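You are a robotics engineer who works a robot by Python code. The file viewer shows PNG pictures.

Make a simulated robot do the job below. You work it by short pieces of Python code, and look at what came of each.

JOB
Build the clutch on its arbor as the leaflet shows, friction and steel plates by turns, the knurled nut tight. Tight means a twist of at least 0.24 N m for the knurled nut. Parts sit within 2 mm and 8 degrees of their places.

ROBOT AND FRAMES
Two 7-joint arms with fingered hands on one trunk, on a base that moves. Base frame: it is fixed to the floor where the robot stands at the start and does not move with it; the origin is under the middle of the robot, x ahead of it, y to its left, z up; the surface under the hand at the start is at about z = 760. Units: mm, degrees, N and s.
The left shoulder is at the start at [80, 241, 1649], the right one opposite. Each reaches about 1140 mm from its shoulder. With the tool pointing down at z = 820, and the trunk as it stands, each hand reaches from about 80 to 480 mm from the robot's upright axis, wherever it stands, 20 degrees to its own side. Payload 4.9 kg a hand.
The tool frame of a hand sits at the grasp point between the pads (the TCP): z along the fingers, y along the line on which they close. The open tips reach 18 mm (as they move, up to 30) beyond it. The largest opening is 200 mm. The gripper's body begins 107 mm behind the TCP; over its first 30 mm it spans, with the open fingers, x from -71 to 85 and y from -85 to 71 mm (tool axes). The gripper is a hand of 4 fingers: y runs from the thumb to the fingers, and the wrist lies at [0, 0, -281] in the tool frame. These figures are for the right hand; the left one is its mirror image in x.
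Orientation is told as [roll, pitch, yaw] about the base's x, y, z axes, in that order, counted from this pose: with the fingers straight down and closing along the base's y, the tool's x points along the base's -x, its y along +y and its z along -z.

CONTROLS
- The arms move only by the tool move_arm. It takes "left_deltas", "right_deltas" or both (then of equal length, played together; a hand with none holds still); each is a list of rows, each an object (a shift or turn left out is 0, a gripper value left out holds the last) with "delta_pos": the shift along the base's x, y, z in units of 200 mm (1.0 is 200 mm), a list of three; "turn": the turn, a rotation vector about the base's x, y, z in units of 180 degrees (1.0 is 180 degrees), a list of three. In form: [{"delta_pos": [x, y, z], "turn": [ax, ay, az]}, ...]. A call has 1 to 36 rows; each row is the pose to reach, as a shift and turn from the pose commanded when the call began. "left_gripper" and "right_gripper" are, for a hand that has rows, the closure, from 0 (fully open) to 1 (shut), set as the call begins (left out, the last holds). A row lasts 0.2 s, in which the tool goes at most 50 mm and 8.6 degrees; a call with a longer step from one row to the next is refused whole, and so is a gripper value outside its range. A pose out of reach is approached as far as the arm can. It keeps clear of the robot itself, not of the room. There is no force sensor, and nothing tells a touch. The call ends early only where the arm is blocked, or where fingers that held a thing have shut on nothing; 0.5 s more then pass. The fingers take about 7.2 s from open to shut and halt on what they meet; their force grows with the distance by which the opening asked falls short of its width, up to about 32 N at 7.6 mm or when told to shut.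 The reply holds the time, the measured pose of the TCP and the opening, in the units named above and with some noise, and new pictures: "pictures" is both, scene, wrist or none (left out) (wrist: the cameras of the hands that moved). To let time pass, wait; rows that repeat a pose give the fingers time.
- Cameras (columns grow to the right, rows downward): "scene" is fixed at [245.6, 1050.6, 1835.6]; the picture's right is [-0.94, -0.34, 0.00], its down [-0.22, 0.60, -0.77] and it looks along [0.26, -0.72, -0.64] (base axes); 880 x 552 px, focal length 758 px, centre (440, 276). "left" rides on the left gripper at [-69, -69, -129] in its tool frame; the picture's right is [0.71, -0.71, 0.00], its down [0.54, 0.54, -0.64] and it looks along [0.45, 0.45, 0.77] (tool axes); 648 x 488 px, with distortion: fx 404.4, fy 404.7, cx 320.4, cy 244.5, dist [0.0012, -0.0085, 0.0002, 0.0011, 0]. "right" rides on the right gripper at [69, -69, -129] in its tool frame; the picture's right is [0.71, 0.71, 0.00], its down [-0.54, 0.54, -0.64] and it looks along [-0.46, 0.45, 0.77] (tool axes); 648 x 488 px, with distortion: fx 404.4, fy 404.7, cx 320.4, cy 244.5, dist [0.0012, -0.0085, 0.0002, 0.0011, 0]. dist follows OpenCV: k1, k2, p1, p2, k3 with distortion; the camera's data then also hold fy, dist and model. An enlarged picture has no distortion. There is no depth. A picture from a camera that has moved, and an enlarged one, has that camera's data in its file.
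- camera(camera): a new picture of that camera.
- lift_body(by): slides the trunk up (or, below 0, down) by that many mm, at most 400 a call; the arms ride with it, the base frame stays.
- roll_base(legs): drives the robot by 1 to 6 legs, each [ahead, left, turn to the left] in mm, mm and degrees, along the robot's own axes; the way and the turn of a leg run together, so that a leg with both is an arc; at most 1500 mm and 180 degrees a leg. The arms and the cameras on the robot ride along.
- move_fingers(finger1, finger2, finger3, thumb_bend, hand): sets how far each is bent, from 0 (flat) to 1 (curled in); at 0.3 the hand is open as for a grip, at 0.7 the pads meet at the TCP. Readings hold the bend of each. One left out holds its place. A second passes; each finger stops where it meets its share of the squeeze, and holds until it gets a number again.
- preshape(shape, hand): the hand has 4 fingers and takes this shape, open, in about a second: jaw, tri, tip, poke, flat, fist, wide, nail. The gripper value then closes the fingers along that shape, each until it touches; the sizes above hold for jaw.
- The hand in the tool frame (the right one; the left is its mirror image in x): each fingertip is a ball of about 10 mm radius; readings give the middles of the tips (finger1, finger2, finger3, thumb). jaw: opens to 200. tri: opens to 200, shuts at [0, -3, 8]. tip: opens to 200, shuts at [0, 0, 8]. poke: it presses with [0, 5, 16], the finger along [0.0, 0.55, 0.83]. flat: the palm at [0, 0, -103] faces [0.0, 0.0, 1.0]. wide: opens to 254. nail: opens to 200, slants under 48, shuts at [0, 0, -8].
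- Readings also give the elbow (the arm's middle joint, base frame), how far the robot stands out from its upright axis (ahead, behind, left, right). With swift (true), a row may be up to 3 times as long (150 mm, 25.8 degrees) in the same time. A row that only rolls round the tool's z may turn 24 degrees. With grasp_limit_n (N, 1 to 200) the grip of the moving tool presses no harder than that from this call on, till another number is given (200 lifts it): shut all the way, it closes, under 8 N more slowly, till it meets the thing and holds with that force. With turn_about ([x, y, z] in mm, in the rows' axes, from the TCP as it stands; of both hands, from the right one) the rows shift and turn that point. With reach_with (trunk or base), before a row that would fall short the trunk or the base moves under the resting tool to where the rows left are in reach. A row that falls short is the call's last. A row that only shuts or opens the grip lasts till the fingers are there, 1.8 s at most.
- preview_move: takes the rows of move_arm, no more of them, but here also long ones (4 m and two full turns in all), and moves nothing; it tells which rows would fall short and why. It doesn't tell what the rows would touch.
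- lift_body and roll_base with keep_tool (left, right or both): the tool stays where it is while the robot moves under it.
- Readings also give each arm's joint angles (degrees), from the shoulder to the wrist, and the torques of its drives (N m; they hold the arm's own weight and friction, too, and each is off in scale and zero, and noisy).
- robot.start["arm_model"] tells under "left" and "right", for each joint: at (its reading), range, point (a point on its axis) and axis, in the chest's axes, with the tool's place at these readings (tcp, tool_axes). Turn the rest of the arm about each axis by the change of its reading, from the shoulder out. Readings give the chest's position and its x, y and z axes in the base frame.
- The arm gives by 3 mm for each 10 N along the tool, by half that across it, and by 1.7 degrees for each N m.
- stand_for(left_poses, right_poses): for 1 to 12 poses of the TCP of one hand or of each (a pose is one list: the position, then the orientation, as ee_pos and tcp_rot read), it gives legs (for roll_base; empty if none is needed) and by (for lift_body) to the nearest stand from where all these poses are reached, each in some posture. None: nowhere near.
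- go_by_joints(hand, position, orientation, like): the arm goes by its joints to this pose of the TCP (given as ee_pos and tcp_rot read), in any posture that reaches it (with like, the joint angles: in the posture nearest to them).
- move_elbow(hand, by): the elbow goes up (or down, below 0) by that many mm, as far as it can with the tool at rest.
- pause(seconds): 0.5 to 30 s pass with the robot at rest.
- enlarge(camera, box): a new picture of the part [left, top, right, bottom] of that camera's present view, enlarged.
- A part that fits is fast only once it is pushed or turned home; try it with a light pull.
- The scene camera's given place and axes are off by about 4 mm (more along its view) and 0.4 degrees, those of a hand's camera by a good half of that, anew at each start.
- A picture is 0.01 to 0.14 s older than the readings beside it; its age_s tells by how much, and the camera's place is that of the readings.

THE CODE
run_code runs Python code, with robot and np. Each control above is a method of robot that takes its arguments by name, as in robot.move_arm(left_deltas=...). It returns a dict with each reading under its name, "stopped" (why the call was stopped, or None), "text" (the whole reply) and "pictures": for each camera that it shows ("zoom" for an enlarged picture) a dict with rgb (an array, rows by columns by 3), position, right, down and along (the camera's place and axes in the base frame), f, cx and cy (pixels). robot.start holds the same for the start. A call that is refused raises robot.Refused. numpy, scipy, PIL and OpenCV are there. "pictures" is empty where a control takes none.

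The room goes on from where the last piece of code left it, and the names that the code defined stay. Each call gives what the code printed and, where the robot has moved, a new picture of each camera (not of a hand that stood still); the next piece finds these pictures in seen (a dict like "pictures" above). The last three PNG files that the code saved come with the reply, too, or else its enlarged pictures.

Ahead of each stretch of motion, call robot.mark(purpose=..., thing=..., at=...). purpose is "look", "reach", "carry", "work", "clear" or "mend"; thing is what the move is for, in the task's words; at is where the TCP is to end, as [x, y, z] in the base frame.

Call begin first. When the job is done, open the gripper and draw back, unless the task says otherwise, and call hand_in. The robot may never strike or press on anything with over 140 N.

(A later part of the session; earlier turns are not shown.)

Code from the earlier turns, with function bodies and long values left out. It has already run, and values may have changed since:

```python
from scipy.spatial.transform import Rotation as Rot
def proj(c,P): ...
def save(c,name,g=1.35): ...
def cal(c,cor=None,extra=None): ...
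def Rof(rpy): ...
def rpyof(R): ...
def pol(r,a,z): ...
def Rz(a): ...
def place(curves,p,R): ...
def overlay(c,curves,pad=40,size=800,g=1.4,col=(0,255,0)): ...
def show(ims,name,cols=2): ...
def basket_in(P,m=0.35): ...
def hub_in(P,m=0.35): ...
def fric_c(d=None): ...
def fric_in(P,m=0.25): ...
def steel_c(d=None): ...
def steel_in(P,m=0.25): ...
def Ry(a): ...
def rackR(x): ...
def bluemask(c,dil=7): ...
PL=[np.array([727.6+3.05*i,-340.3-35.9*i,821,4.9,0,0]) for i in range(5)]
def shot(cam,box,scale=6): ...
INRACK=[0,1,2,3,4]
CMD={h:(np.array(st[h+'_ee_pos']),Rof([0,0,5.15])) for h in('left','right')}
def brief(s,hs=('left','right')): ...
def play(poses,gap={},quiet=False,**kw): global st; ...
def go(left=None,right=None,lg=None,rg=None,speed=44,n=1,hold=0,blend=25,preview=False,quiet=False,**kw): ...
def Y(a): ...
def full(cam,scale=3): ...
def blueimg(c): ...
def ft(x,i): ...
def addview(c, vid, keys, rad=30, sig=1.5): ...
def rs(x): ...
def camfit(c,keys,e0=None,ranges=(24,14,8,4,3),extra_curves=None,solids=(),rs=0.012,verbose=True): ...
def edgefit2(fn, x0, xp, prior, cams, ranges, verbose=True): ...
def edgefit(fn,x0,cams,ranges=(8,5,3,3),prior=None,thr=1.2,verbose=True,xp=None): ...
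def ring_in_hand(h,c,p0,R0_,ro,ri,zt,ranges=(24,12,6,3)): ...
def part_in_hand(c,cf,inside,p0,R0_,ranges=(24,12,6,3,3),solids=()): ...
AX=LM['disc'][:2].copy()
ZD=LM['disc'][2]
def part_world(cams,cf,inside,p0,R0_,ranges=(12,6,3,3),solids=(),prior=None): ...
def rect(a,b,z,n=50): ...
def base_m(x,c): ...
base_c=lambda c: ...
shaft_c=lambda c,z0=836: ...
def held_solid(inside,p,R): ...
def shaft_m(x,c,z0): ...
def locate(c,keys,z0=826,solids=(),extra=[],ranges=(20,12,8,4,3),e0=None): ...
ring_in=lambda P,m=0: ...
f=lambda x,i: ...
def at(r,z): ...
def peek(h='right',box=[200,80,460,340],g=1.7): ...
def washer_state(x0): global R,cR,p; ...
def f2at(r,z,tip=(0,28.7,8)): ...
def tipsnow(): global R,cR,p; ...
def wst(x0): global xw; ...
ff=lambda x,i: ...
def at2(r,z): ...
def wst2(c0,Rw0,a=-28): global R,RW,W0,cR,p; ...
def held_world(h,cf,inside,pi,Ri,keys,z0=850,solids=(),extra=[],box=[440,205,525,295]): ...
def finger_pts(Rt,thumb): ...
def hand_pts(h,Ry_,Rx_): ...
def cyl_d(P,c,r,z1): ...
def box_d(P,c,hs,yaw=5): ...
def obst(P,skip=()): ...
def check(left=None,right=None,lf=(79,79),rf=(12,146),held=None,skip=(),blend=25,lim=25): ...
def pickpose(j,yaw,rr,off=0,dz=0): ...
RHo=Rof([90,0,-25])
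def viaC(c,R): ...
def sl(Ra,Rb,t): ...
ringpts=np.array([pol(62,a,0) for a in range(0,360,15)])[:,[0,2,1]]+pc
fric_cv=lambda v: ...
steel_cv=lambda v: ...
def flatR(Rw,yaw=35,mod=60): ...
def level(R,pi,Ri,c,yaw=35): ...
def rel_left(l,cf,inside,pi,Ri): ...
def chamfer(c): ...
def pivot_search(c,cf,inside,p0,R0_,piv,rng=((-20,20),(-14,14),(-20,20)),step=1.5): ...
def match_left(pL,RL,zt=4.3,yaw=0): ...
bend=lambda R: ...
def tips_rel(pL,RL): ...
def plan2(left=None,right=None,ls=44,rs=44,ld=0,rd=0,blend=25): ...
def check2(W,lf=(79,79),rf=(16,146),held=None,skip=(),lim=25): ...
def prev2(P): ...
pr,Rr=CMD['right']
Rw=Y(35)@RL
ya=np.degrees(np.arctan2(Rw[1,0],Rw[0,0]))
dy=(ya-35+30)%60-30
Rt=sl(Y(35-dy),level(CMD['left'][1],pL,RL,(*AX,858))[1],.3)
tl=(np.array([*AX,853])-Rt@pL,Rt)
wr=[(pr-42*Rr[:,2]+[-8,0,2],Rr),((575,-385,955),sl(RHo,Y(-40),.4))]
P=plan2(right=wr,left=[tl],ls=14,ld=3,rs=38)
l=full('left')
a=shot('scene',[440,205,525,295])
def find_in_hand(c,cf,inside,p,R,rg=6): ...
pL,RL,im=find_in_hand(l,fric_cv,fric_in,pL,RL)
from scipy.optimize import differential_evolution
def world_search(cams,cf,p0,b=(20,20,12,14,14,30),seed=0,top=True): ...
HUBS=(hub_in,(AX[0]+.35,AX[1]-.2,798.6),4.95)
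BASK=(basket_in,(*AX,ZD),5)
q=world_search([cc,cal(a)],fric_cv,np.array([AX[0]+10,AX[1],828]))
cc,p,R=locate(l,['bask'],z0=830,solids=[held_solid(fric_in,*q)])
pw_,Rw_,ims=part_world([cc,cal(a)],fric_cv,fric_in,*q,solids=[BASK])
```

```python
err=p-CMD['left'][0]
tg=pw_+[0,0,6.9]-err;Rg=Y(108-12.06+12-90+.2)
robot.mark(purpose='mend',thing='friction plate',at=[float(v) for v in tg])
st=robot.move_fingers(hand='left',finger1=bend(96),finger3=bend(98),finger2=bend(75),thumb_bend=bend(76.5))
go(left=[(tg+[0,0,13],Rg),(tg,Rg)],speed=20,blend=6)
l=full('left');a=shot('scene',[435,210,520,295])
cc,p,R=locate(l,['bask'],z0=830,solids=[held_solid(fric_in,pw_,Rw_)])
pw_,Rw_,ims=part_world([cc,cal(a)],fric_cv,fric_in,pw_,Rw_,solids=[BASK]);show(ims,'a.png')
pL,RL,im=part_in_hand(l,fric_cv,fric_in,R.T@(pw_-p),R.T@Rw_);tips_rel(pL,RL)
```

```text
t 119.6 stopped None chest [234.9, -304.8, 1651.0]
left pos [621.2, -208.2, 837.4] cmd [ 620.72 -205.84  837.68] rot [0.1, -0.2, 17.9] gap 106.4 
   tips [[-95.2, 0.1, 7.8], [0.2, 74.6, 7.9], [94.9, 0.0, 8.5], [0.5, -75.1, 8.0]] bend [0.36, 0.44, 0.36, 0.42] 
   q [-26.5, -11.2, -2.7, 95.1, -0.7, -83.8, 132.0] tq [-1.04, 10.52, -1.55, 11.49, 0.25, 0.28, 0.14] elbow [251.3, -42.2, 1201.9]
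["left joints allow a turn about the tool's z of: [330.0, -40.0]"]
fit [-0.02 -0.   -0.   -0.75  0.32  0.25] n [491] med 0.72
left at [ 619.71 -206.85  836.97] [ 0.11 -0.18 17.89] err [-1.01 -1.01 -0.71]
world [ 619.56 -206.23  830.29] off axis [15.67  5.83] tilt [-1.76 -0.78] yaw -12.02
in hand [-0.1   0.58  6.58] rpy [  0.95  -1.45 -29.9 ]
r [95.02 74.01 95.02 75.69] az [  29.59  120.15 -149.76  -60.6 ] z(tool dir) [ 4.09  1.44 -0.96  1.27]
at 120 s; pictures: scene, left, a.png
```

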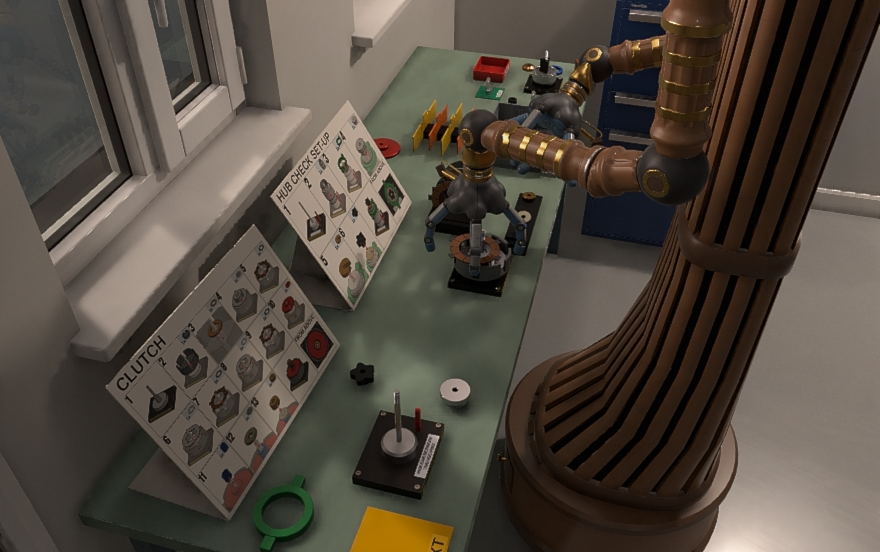

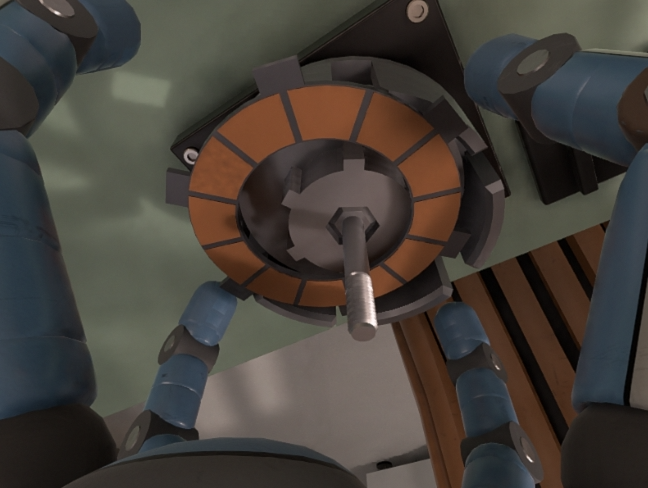

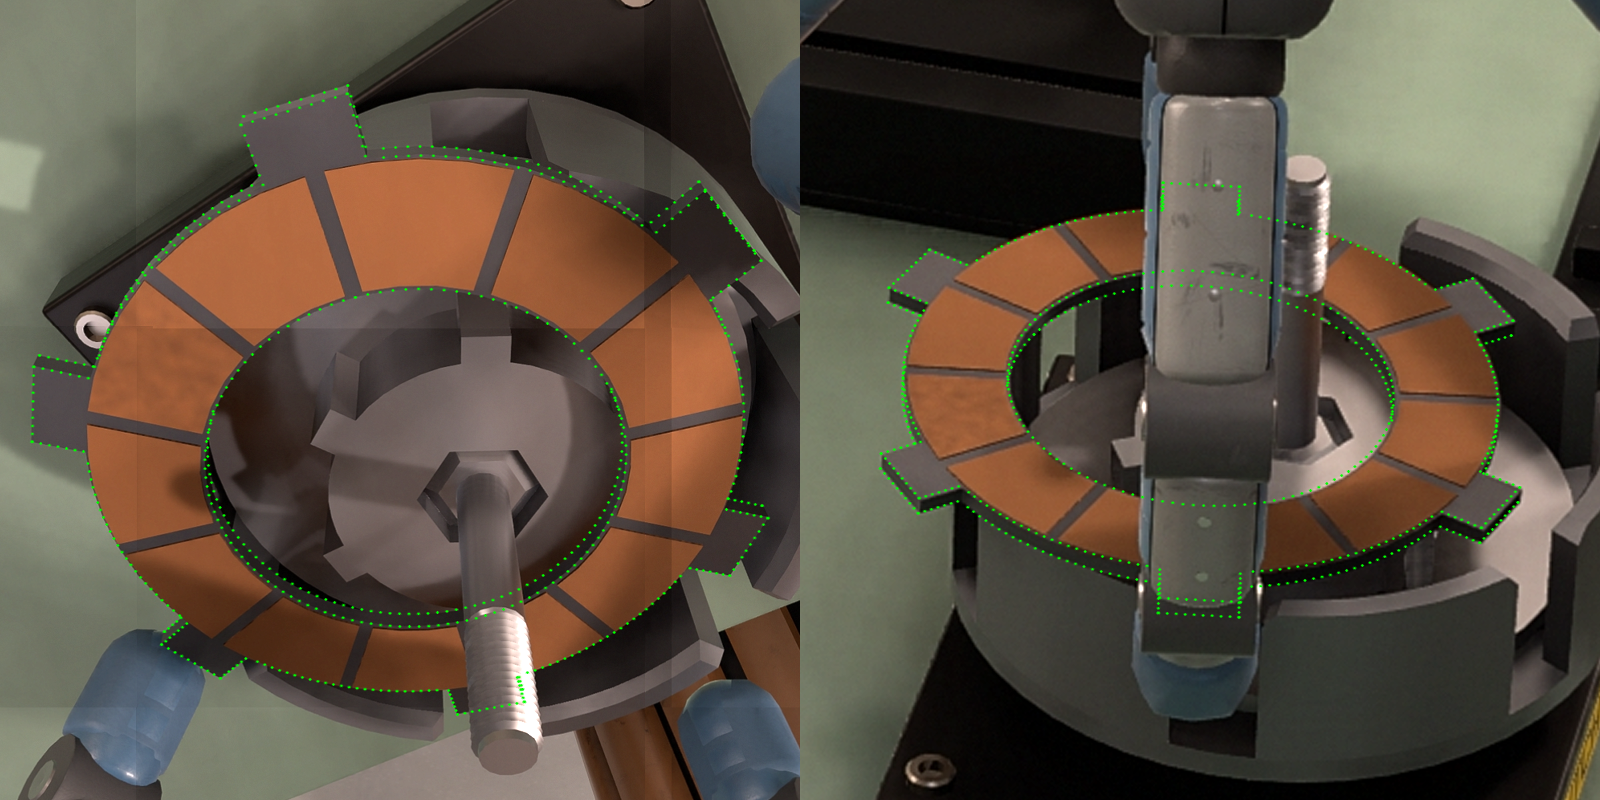

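```python
st=robot.move_fingers(hand='left',finger2=bend(64.5),thumb_bend=bend(64.5));brief(st,['left'])
l=full('left');pL,RL,im=find_in_hand(l,fric_cv,fric_in,pL,RL);tips_rel(pL,RL);show([im],'a.png',1)
```

```text
t 120.7 stopped None chest [234.8, -304.8, 1651.0]
left pos [620.8, -208.7, 837.1] cmd [ 620.72 -205.84  837.68] rot [0.1, -0.2, 17.9] gap 103.0 
   tips [[-97.5, 0.0, 8.3], [0.0, 72.2, 8.6], [98.5, 0.6, 7.8], [-0.3, -66.9, 7.9]] bend [0.35, 0.45, 0.34, 0.46] 
   q [-26.5, -11.2, -2.8, 95.1, -0.7, -83.8, 132.1] tq [-0.65, 11.06, -1.78, 11.9, -0.07, 0.04, 0.15] elbow [247.8, -40.3, 1201.4]
search 1.6373731 [ 0.24 -2.17 -0.31 -0.03  1.43 -0.09]
in hand [-0.13  1.83  6.34] rpy [  1.91  -3.53 -29.69]
r [97.01 70.38 98.5  68.73] az [  28.56  119.87 -149.65  -60.32] z(tool dir) [ 8.78  2.14 -5.45  1.67]
at 121 s; pictures: scene, left, a.png
```

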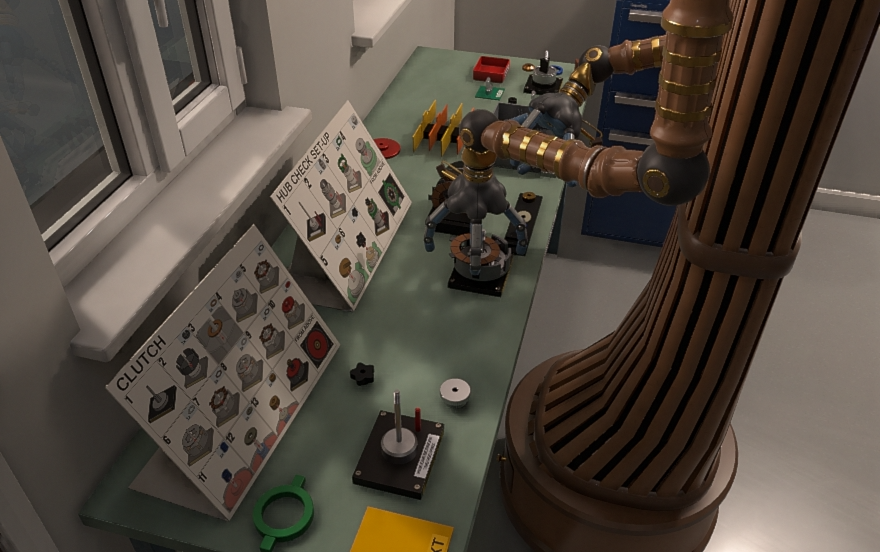

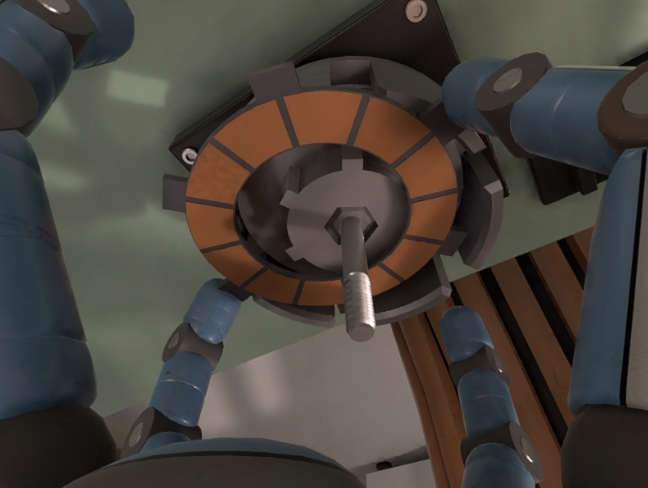

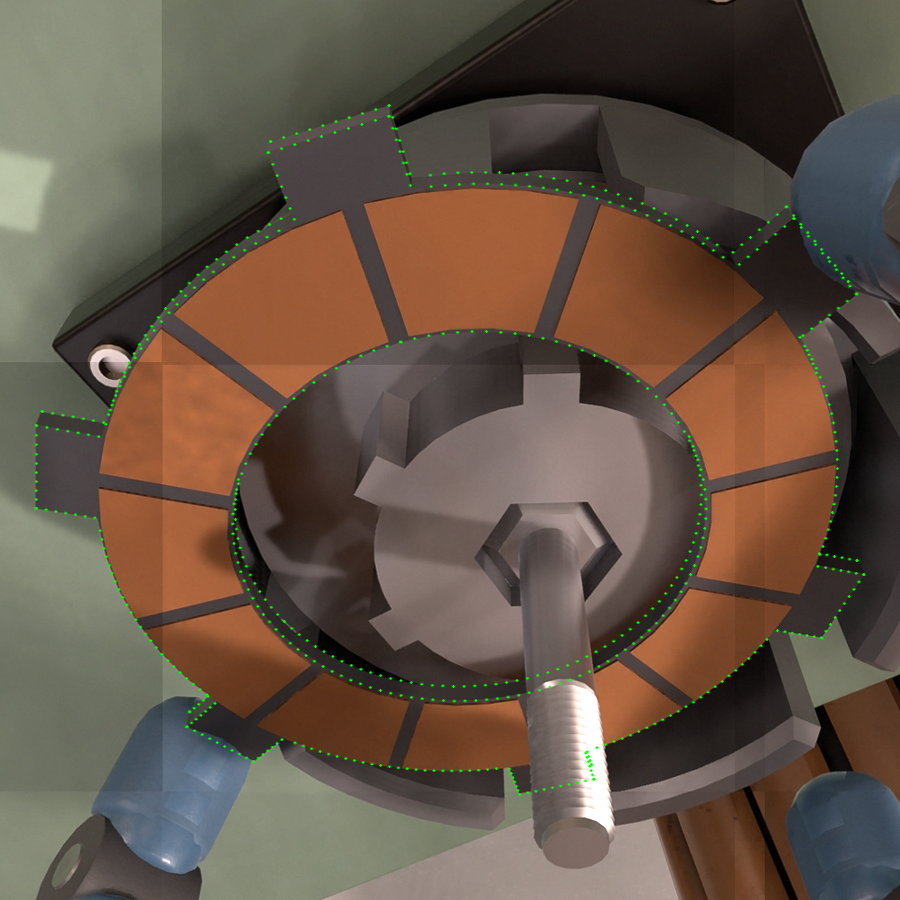

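```python
p,R=CMD['left'];t=level(R,pL,RL,(*AX,837));t=(t[0]+[1,.5,0.5],t[1]);print(t[0],rpyof(t[1]))
robot.mark(purpose='carry',thing='friction plate',at=[float(AX[0]),float(AX[1]),813])
go(left=[(p+[-1,0,7],sl(R,t[1],.2)),t],speed=22,blend=8)
def meas_left(cf,inside,pL,RL,z0=840,rg=6):
    global l,a,cc,pT,RT
    l=full('left');a=shot('scene',[440,210,525,295])
    pL,RL,im=find_in_hand(l,cf,inside,pL,RL,rg);tips_rel(pL,RL)
    p,R=CMD['left'];cc,pT,RT=locate(l,['bask'],z0=z0,solids=[held_solid(inside,p+R@pL,R@RL)]);print('by hand cam',pT+RT@pL-[*AX,0])
    pw,Rw,ims=part_world([cc,cal(a)],cf,inside,pT+RT@pL,RT@RL,solids=[BASK,HUBS]);show(ims,'a.png');return pL,RL,pw,Rw
pL,RL,pw_,Rw_=meas_left(fric_cv,fric_in,pL,RL)
```

```text
[ 605.34 -213.36  843.83] [0.08 4.02 4.64]
t 122.2 stopped None chest [234.9, -304.7, 1651.0]
left pos [604.7, -213.5, 844.7] cmd [ 605.34 -213.36  843.83] rot [0.0, 4.2, 4.6] gap 102.5 
   tips [[-97.5, 0.0, 8.3], [-2.0, 72.5, 8.8], [98.5, 0.6, 7.8], [-0.3, -66.9, 7.9]] bend [0.35, 0.45, 0.34, 0.46] 
   q [-27.7, -10.6, -2.0, 95.4, 1.7, -88.3, 118.9] tq [-0.85, 12.46, -1.75, 12.4, 0.4, 0.07, 0.15] elbow [252.1, -39.6, 1202.9]
["left joints allow a turn about the tool's z of: [300.0, -50.0]"]
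search 1.38071 [ 0.16  2.42  0.43 -0.42  0.45  0.67]
in hand [-0.67  2.14  6.76] rpy [  0.64  -1.73 -30.07]
r [96.76 70.38 99.16 69.03] az [  28.8   119.02 -149.05  -60.28] z(tool dir) [ 4.62  1.69 -2.11  1.51]
fit [-0.01  0.   -0.01 -1.18  0.75 -0.07] n [475] med 0.63
left at [ 603.99 -213.16  844.13] [-0.1   4.12  4.44] err [-1.36  0.2   0.3 ]
by hand cam [  0.11   1.03 837.34]
world [ 603.73 -210.82  836.85] off axis [-0.16  1.24] tilt [2.46 0.43] yaw -25.65
at 122 s; pictures: scene, left, a.png
```

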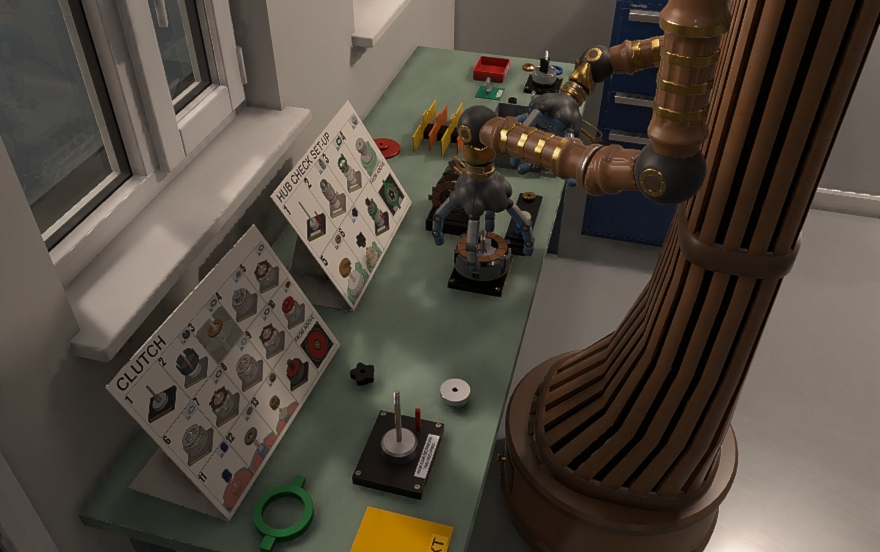

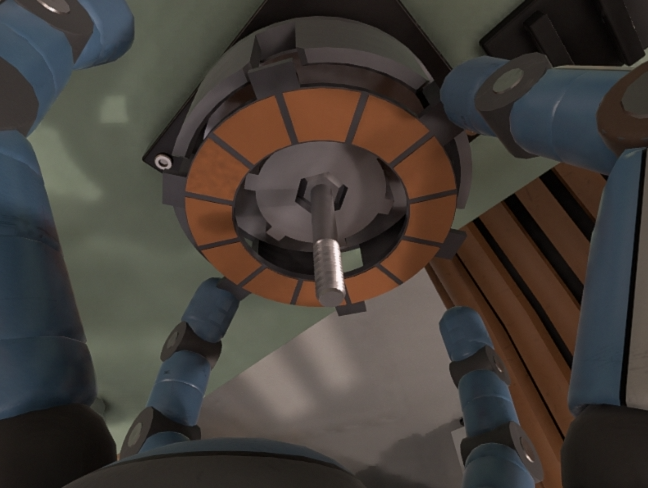

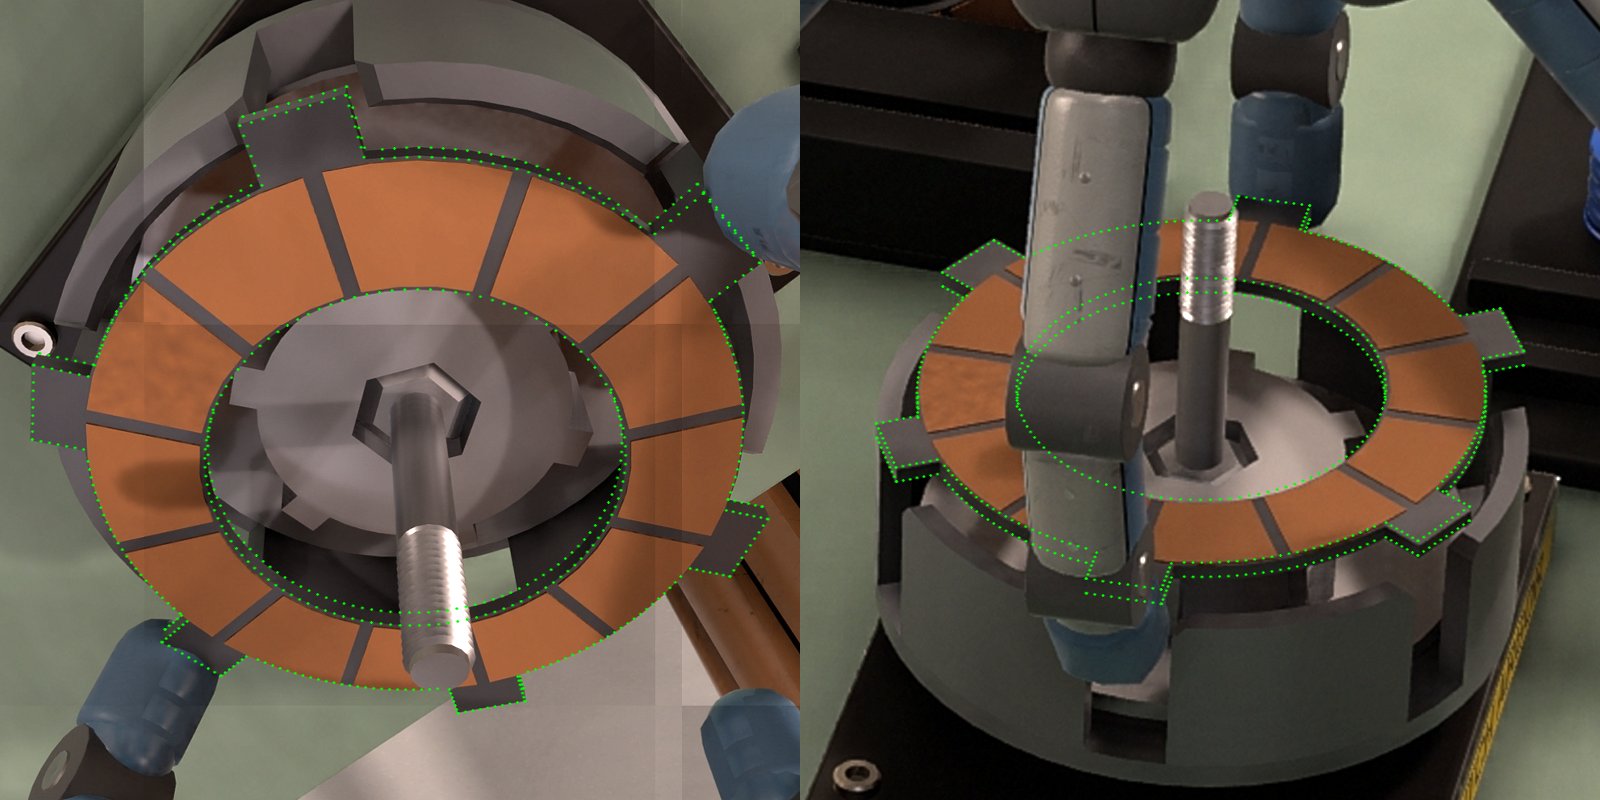

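```python
def correct(h,pw,Rw,c,yaw=35):
    p,R=CMD[h];D=flatR(Rw,yaw)@Rw.T;return np.array(c,float)+D@(p-pw),D@R
t=correct('left',pw_,Rw_,(*AX,833));t=(t[0],Ry(-1)@t[1]);print(t[0],rpyof(t[1]))
go(left=[t,(t[0]-[0,0,26],t[1])],speed=9,blend=4)
pL,RL,pw_,Rw_=meas_left(fric_cv,fric_in,pL,RL,z0=826)
```

```text
[ 605.23 -214.64  840.03] [0.23 0.53 5.27]
t 124.0 stopped None chest [234.8, -304.8, 1651.0]
left pos [603.6, -214.8, 814.0] cmd [ 605.23 -214.64  814.03] rot [0.2, 0.5, 5.0] gap 102.1 
   tips [[-97.5, 0.0, 8.3], [-0.9, 72.8, 9.0], [98.5, 0.6, 7.8], [0.0, -65.6, 8.6]] bend [0.35, 0.45, 0.34, 0.47] 
   q [-28.0, -11.5, -3.2, 92.1, -0.6, -81.1, 121.1] tq [-1.23, 10.04, -1.38, 12.78, 0.17, 0.2, 0.2] elbow [246.4, -39.9, 1202.3]
["left joints allow a turn about the tool's z of: [320.0, -50.0]"]
search 3.8657804 [ 1.14 -2.4  -0.16 -0.13  0.71 -1.07]
in hand [-0.83  2.82  5.6 ] rpy [  0.83  -4.42 -29.95]
r [96.24 70.05 99.25 68.33] az [  28.34  120.02 -148.78  -61.02] z(tool dir) [ 9.91  1.58 -5.1   4.7 ]
fit [-0.01  0.01  0.01 -1.49  2.16 -0.16] n [612] med 0.68
left at [ 603.2  -215.39  813.77] [0.18 0.42 5.06] err [-2.03 -0.75 -0.26]
by hand cam [ -0.15  -0.44 808.17]
world [ 603.7  -212.49  808.13] off axis [-0.18 -0.44] tilt [-3.92  0.96] yaw -24.91
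at 124 s; pictures: scene, left, a.png
```

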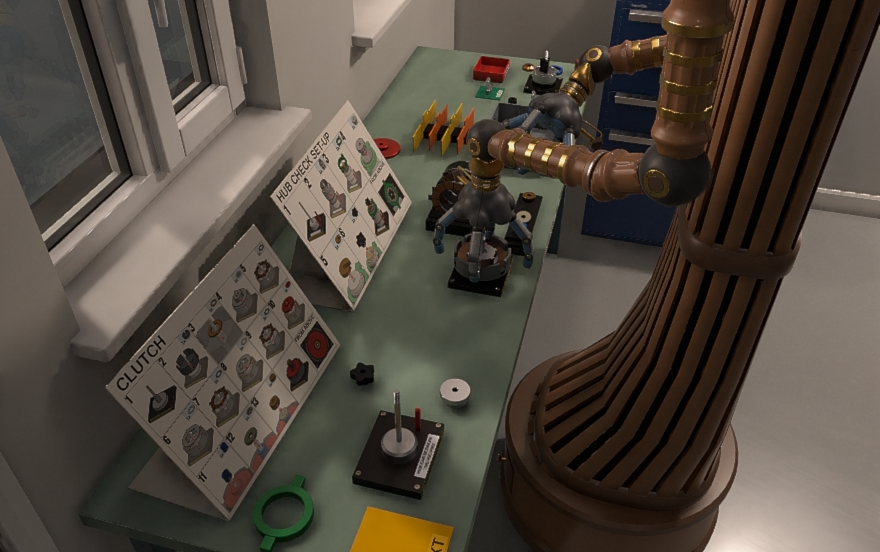

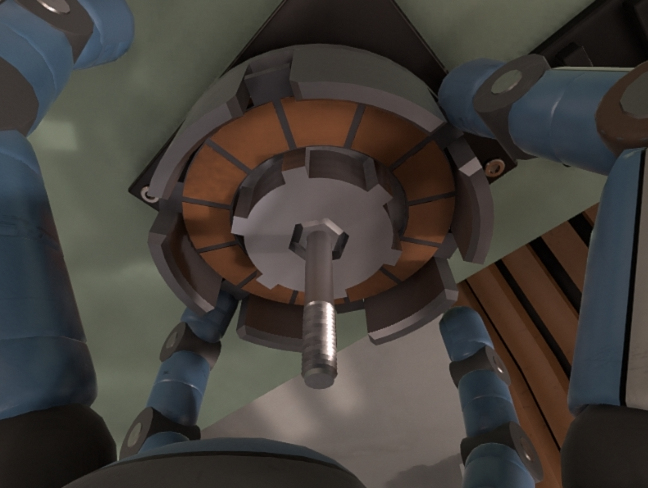

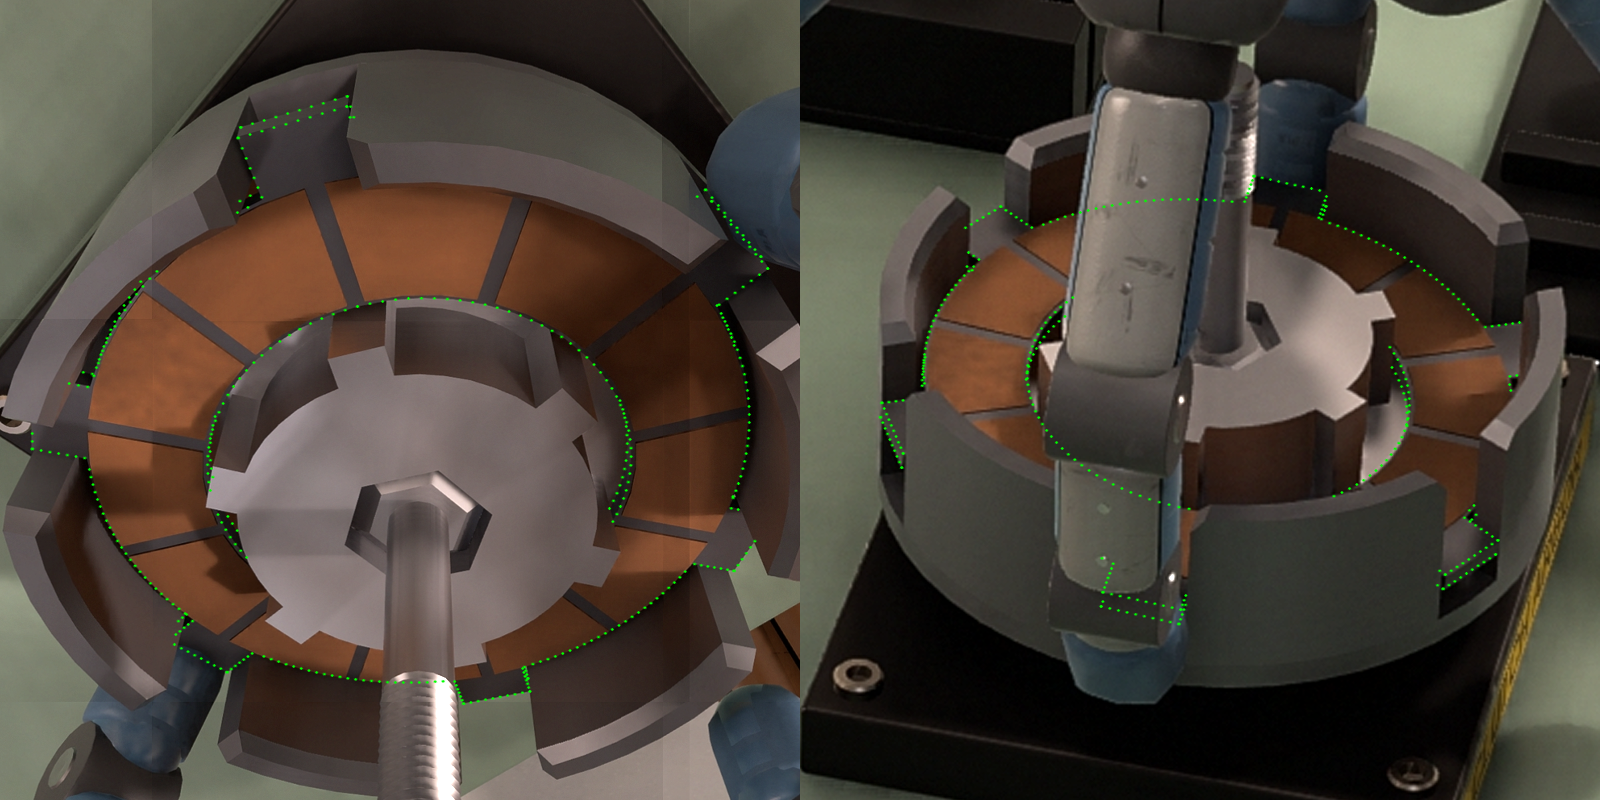

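```python
WAIT=(np.array([605,-110,985.]),Y(20))
p,R=CMD['left'];wl=[(p+[0,0,75],R),WAIT]
wr=[((650,-490,965),Y(-75)),((722,-505,945),Y(-145)),(pickpose(4,-175,43.5,3.5,50)),pickpose(4,-175,43.5,3.5,26)]
P=plan2(right=wr,left=wl,ld=3,ls=30);check2(P,lf=(85,85));prev2(P)
```

```text
28 rows {'left-basket': (10.3, 0), 'right-p3': (16.4, 27), 'right-p4': (8.7, 27)}
every row is in reach
left fingertips at the last pose, as now bent (base frame): [[696.0, -78.0, 976.0], [581.0, -42.0, 975.0], [511.0, -144.0, 976.0], [627.0, -173.0, 976.0]]
right fingertips at the last pose, as now bent (base frame): [[881.0, -474.0, 905.0], [740.0, -505.0, 886.0], [593.0, -499.0, 907.0], [737.0, -469.0, 886.0]]
at 124 s; pictures: scene
```

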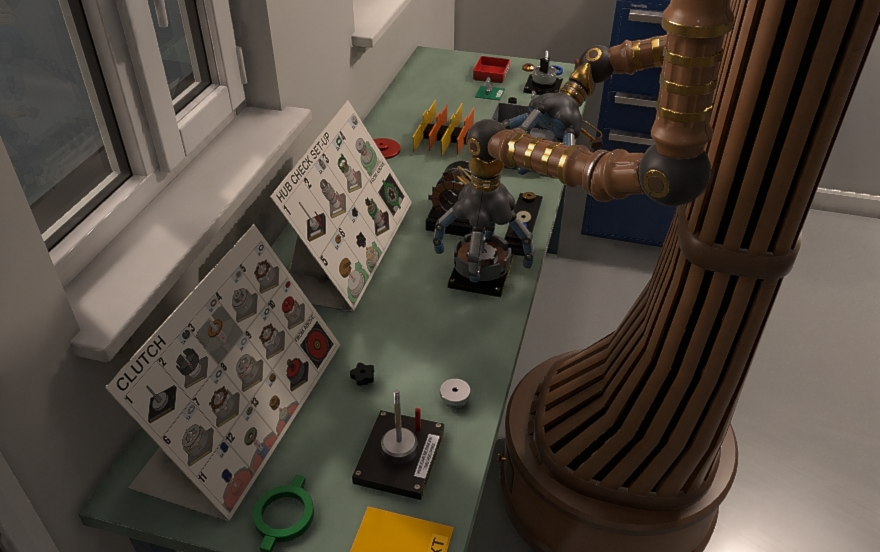

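```python
P=plan2(right=wr,left=wl,ld=4,ls=30)
robot.mark(purpose='reach',thing='steel plate',at=[float(v) for v in pickpose(4,-175,43.5,.5,0)[0]])
play(P,{'left':146,'right':14})
c=full('right');cc,p,R=locate(c,['p4','p3','p2']);err=p-CMD['right'][0]
cs=sum([place(steel_c() if j>2 else fric_c(),PL[j][:3],rackR(PL[j])) for j in(3,4)],[])
a=shot('scene',[440,210,525,295]);save(a,'s.png',1.6);show([overlay(cc,cs,size=1100)],'a.png',1)
```

```text
t 130.1 stopped None chest [237.1, -302.1, 1649.1]
left pos [604.0, -111.1, 984.6] cmd [ 605. -110.  985.] rot [0.1, 0.0, 19.8] gap 147.4 
   tips [[-83.2, -0.1, 8.2], [-0.3, 82.8, 7.9], [83.3, 0.5, 8.4], [0.5, -82.9, 8.1]] bend [0.41, 0.41, 0.41, 0.4] 
   q [-23.7, -17.9, 6.4, 121.0, 2.0, -103.1, 122.7] tq [-0.29, 6.94, -0.82, 12.0, 0.28, 0.17, 0.09] elbow [200.8, -22.0, 1207.4]
right pos [739.8, -486.9, 893.3] cmd [ 738.17 -486.9   894.42] rot [0.0, 0.1, -174.9] gap 14.4 
   tips [[145.5, 0.3, -12.8], [0.0, 17.0, 8.0], [-145.2, 0.0, -12.5], [-0.1, -16.8, 7.9]] bend [0.0, 0.67, 0.0, 0.67] 
   q [11.9, -6.6, -12.2, 98.6, -1.4, -91.9, 90.1] tq [0.75, 12.53, -0.34, 12.61, -0.13, 0.19, -0.14] elbow [323.3, -526.5, 1201.0]
["left joints allow a turn about the tool's z of: [340.0, -60.0]", "right joints allow a turn about the tool's z of: [80.0, -260.0]"]
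fit [-0.02  0.   -0.01 -1.1   0.19 -1.29] n [751] med 0.57
right at [ 738.99 -486.58  893.29] [   0.02    0.2  -174.91] err [ 0.81  0.31 -1.13]
at 130 s; pictures: scene, right, left, s.png, a.png
```

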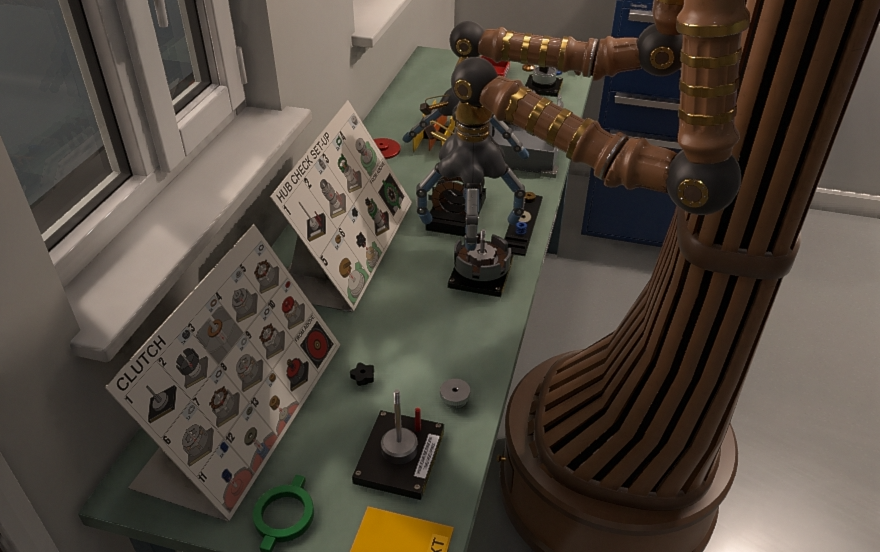

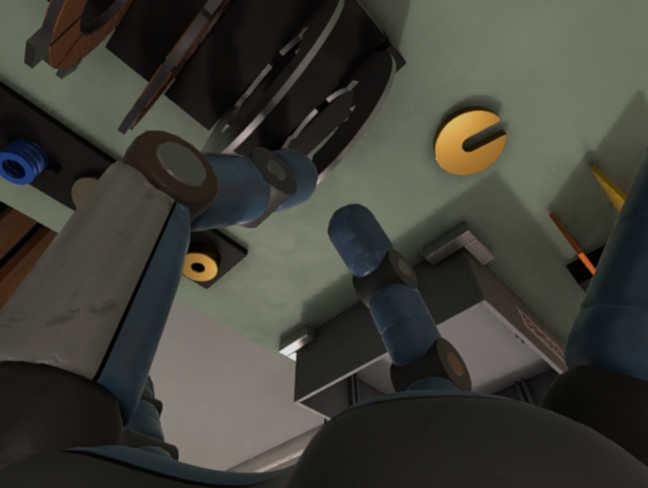

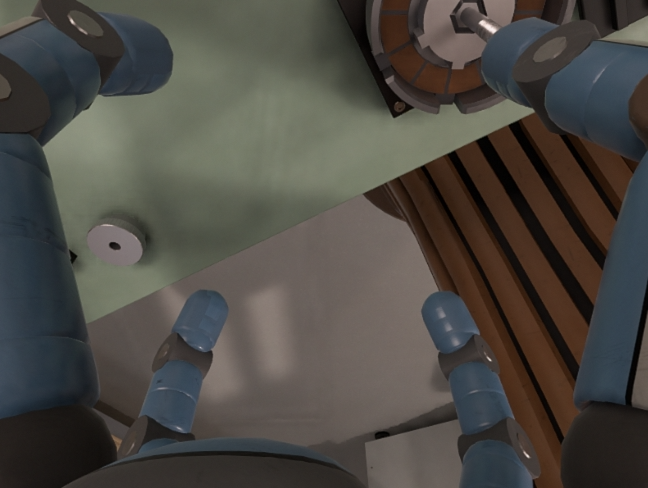

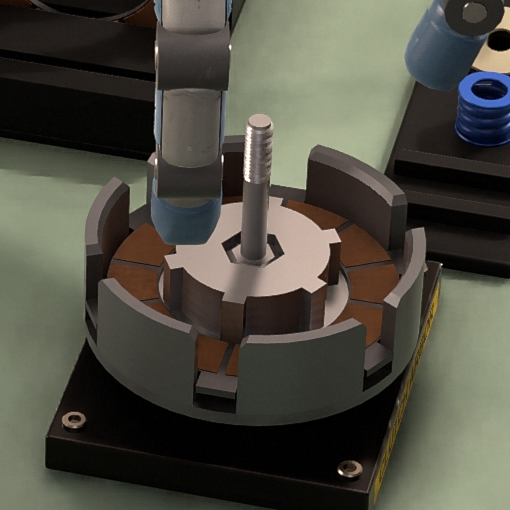

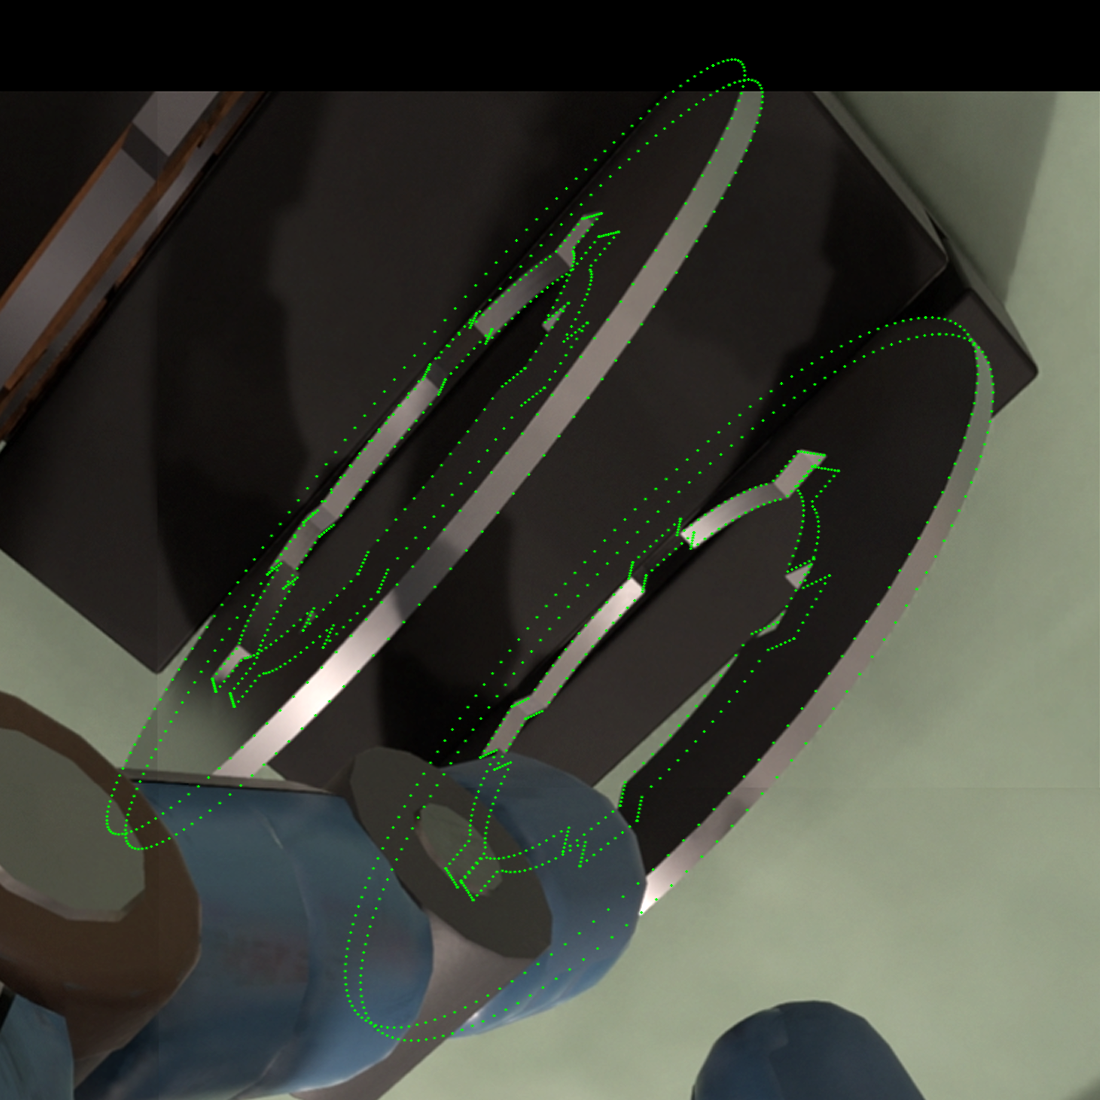

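```python
def pick(j,yaw,rr,err,lim=24):
    t=pickpose(j,yaw,rr,3.5,0);t2=pickpose(j,yaw,rr,.5,0)
    go(right=[(t[0]-err,t[1])],speed=12,quiet=True)
    go(right=[(t2[0]-err,t2[1])],rg=0,n=2,hold=4,grasp_limit_n=lim)
    INRACK.remove(j)
check(right=[pickpose(4,-175,42.5,3.5,0)],rf=(17,146))
pick(4,-175,42.5,err,30)
robot.mark(purpose='carry',thing='steel plate',at=[float(v) for v in viaC((*AX,900),RHo)[0]])
p,R=CMD['right'];ps,Rs=R.T@(PL[4][:3]-p-err),R.T@rackR(PL[4])
go(right=[(p+[0,0,75],R)],speed=25)
c=full('right');ps,Rs,im=part_in_hand(c,steel_cv,steel_in,ps,Rs,ranges=(14,8,4,3));show([im],'a.png',1)
```

```text
{'right-p3': (0.1, 39), 'right-p4': (1.4, 21)}
t 133.3 stopped None chest [237.2, -302.1, 1649.1]
right pos [737.8, -483.6, 866.4] cmd [ 737.1  -484.22  868.55] rot [0.1, 0.1, -174.9] gap 0.1 
   tips [[118.1, 0.3, 5.6], [0.5, 7.1, 7.0], [-117.5, 0.2, 4.8], [-0.3, -7.7, 6.9]] bend [0.25, 0.71, 0.25, 0.71] 
   q [11.7, -6.5, -12.4, 95.0, -1.5, -88.3, 90.6] tq [0.37, 13.64, -0.44, 13.08, 0.02, 0.1, -0.02] elbow [327.8, -524.4, 1198.9]
["right joints allow a turn about the tool's z of: [80.0, -260.0]"]
t 134.6 stopped None chest [237.3, -302.1, 1649.0]
right pos [737.7, -481.9, 942.6] cmd [ 737.1  -484.22  943.55] rot [0.0, 0.2, -174.9] gap 0.1 
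   tips [[117.5, 0.3, 5.5], [0.6, 6.8, 6.6], [-116.4, 0.4, 5.2], [-0.3, -7.7, 6.9]] bend [0.26, 0.71, 0.26, 0.71] 
   q [11.5, -6.8, -12.4, 105.7, -1.5, -98.7, 90.6] tq [0.79, 14.11, -0.43, 13.05, -0.12, -0.05, -0.03] elbow [323.5, -526.1, 1201.0]
["right joints allow a turn about the tool's z of: [80.0, -260.0]"]
in hand [ 0.22 -0.36 49.56] rpy [  90.71   19.94 -178.84]
at 135 s; pictures: scene, right, a.png
```

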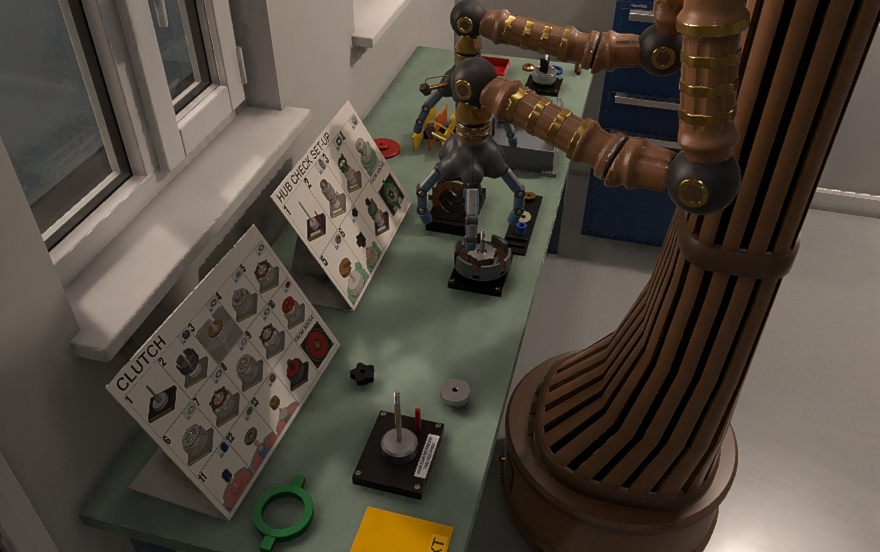

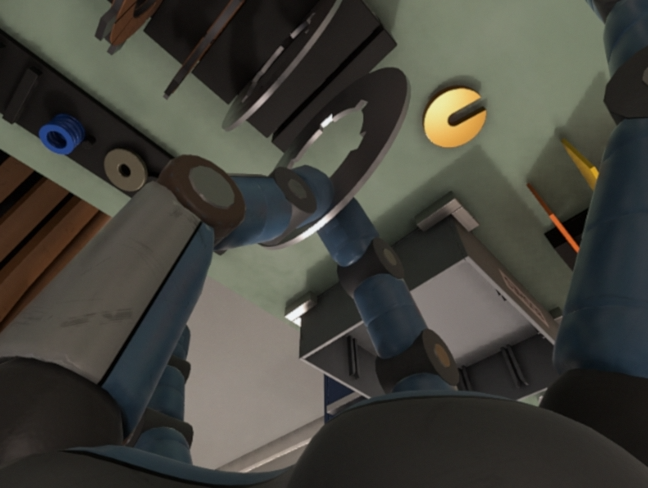

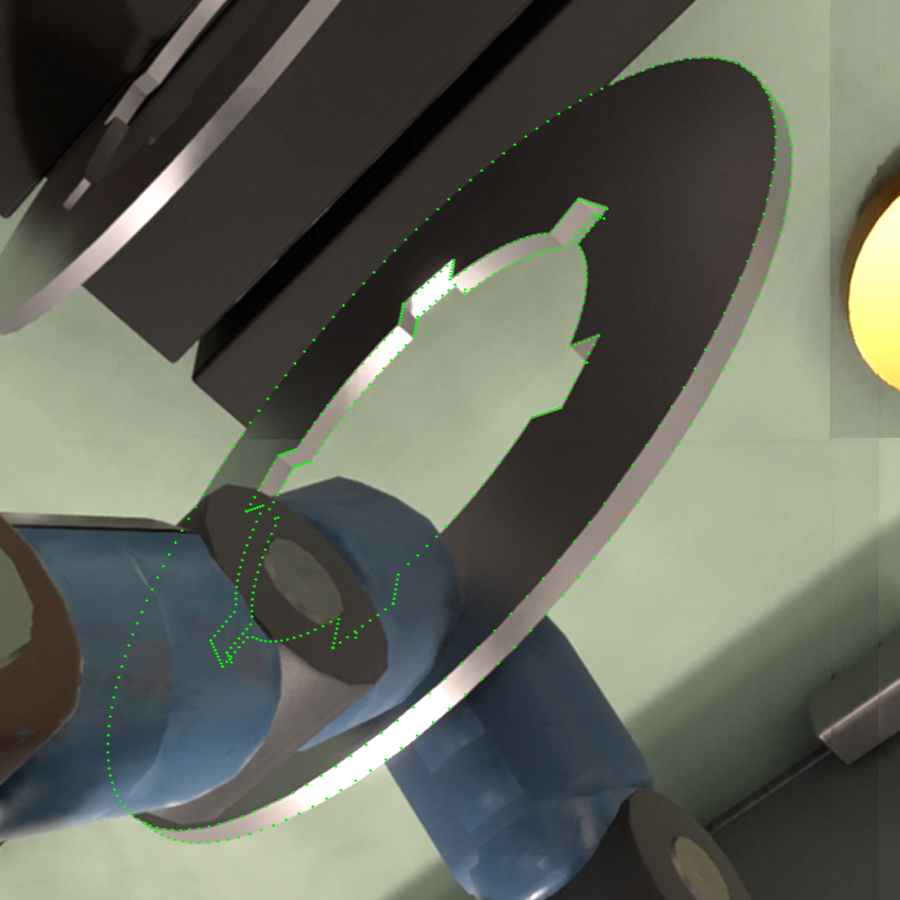

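```python
RHs=Rof([93,0,-25])@Rz(180)
Rw=RHs@Rs;ya=np.degrees(np.arctan2(Rw[1,0],Rw[0,0]));print('notch az',ya%60)
pc=np.array([0,2,49.6])
rp=ringpts*[53/62,1,53/62];rp[:,2]+=49.6-52.5*53/62
wr=[viaC((715,-440,940),sl(Y(-175),RHs,.15)),viaC((665,-320,945),sl(Y(-175),RHs,.55)),viaC((*AX,920),RHs),viaC((*AX,900),RHs)]
P=plan2(right=wr,rs=38);check2(P,lf=(83,83),rf=(8,117),held=('right',rp));prev2(P)
sv=CMD['right'];CMD['right']=wr[-1]
for yw in(10,20,30):
    check2(plan2(left=[((*AX,965),Y(yw)),((*AX,906),Y(yw))],ls=10),lf=(70,70),rf=(8,117),held=('right',rp),lim=45)
CMD['right']=sv
```

```text
notch az 54.86653909618696
19 rows {'held-p3': (0.0, 2), 'held-p2': (13.1, 3), 'held-p1': (14.1, 5), 'right-basket': (24.5, 18)}
every row is in reach
right fingertips at the last pose, as now bent (base frame): [[692.0, -301.0, 899.0], [587.0, -251.0, 892.0], [481.0, -202.0, 900.0], [586.0, -251.0, 907.0]]
20 rows {'right-basket': (24.5, 19), 'right-shaft': (27.8, 0), 'right-spr': (29.7, 0), 'hands': (19.3, 15), 'held-hand': (7.8, 18)}
20 rows {'right-basket': (24.5, 19), 'right-shaft': (27.8, 0), 'right-spr': (29.7, 0), 'hands': (28.9, 16), 'held-hand': (7.0, 18)}
20 rows {'right-basket': (24.5, 19), 'right-shaft': (27.8, 0), 'right-spr': (29.7, 0), 'hands': (19.3, 15), 'held-hand': (7.8, 18)}
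at 135 s; pictures: scene
```

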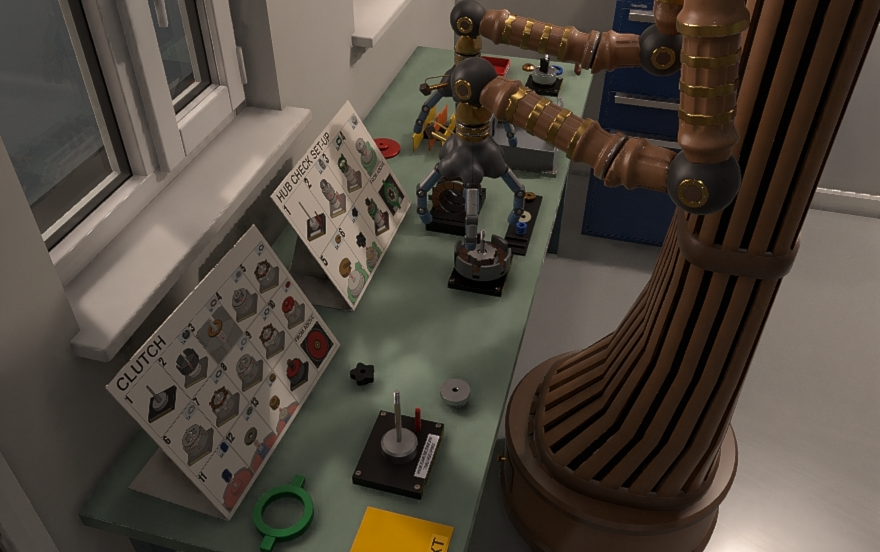

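```python
wr=[viaC((733,-480,940),sl(Y(-175),RHs,.08)),viaC((665,-320,948),sl(Y(-175),RHs,.6)),viaC((*AX,920),RHs),viaC((*AX,900),RHs)]
P=plan2(right=wr,rs=38,left=[((*AX,972),Y(25)),((*AX,930),Y(25))],ld=15,ls=35);check2(P,lf=(80,80),rf=(8,117),held=('right',rp),lim=40)
```

```text
21 rows {'held-p3': (18.0, 3), 'held-p2': (11.7, 4), 'held-p1': (18.7, 5), 'right-shaft': (27.8, 18), 'right-basket': (24.5, 20), 'right-spr': (29.7, 18), 'hands': (29.7, 20), 'held-hand': (23.0, 20)}
at 135 s; pictures: none, as the robot has not moved
```

```python
wr[0]=viaC((733,-480,946),sl(Y(-175),RHs,.08))
P=plan2(right=wr,rs=38,left=[((*AX,972),Y(25)),((*AX,930),Y(25))],ld=15,ls=35)
play(P,{'left':122})
c=full('right');l=full('left')
q=pivot_search(c,steel_cv,steel_in,ps,Rs,np.array([0,0,7.]),rng=((-20,3),(-4,5),(-4,5)),step=1)
ps,Rs,im1=part_in_hand(c,steel_cv,steel_in,*q,ranges=(10,6,4,3))
pL,RL,im2=rel_left(l,steel_cv,steel_in,ps,Rs);pL,RL,im2=find_in_hand(l,steel_cv,steel_in,pL,RL,3);show([im1,im2],'a.png')
```

```text
t 139.9 stopped None chest [235.1, -303.2, 1650.5]
left pos [604.4, -213.5, 930.6] cmd [ 603.88 -212.05  930.  ] rot [-0.2, 0.3, 24.6] gap 121.4 
   tips [[-70.0, 0.6, 8.9], [0.0, 70.8, 8.3], [71.3, 0.2, 8.1], [-0.3, -71.2, 7.8]] bend [0.46, 0.46, 0.46, 0.46] 
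   q [-25.8, -13.8, -4.7, 110.3, -0.9, -96.5, 139.8] tq [-0.18, 9.71, -1.5, 11.77, 0.25, 0.22, 0.09] elbow [230.5, -35.4, 1206.3]
right pos [582.5, -258.7, 900.1] cmd [ 582.91 -257.04  899.4 ] rot [-93.1, -0.2, 155.0] gap 0.1 
   tips [[116.1, 0.4, 6.1], [-0.1, 6.6, 7.4], [-115.5, 0.0, 6.6], [-0.3, -7.7, 6.9]] bend [0.26, 0.71, 0.26, 0.71] 
   q [13.6, -21.0, -6.2, 63.2, 107.5, -76.1, 39.3] tq [1.3, 0.35, -1.31, 8.39, 1.06, -1.61, -0.08] elbow [219.0, -510.0, 1216.3]
["left joints allow a turn about the tool's z of: [340.0, -30.0]", "right joints allow a turn about the tool's z of: [130.0, -30.0]"]
search 2.9365463 [-2.41 -0.46 -0.44  0.21  0.14  0.  ]
in hand [ 0.28  1.39 49.24] rpy [  88.11   20.13 -179.34]
expected [ 0.12 -0.46 29.41] [-179.3    -1.65  -29.92]
in hand [-0.34  0.09 28.45] rpy [-179.01   -1.44  -29.57]
search 1.3141663 [-0.07  0.01  0.02 -0.01  0.02  0.05]
in hand [-0.34  0.09 28.45] rpy [-179.01   -1.44  -29.57]
at 140 s; pictures: scene, right, left, a.png
```

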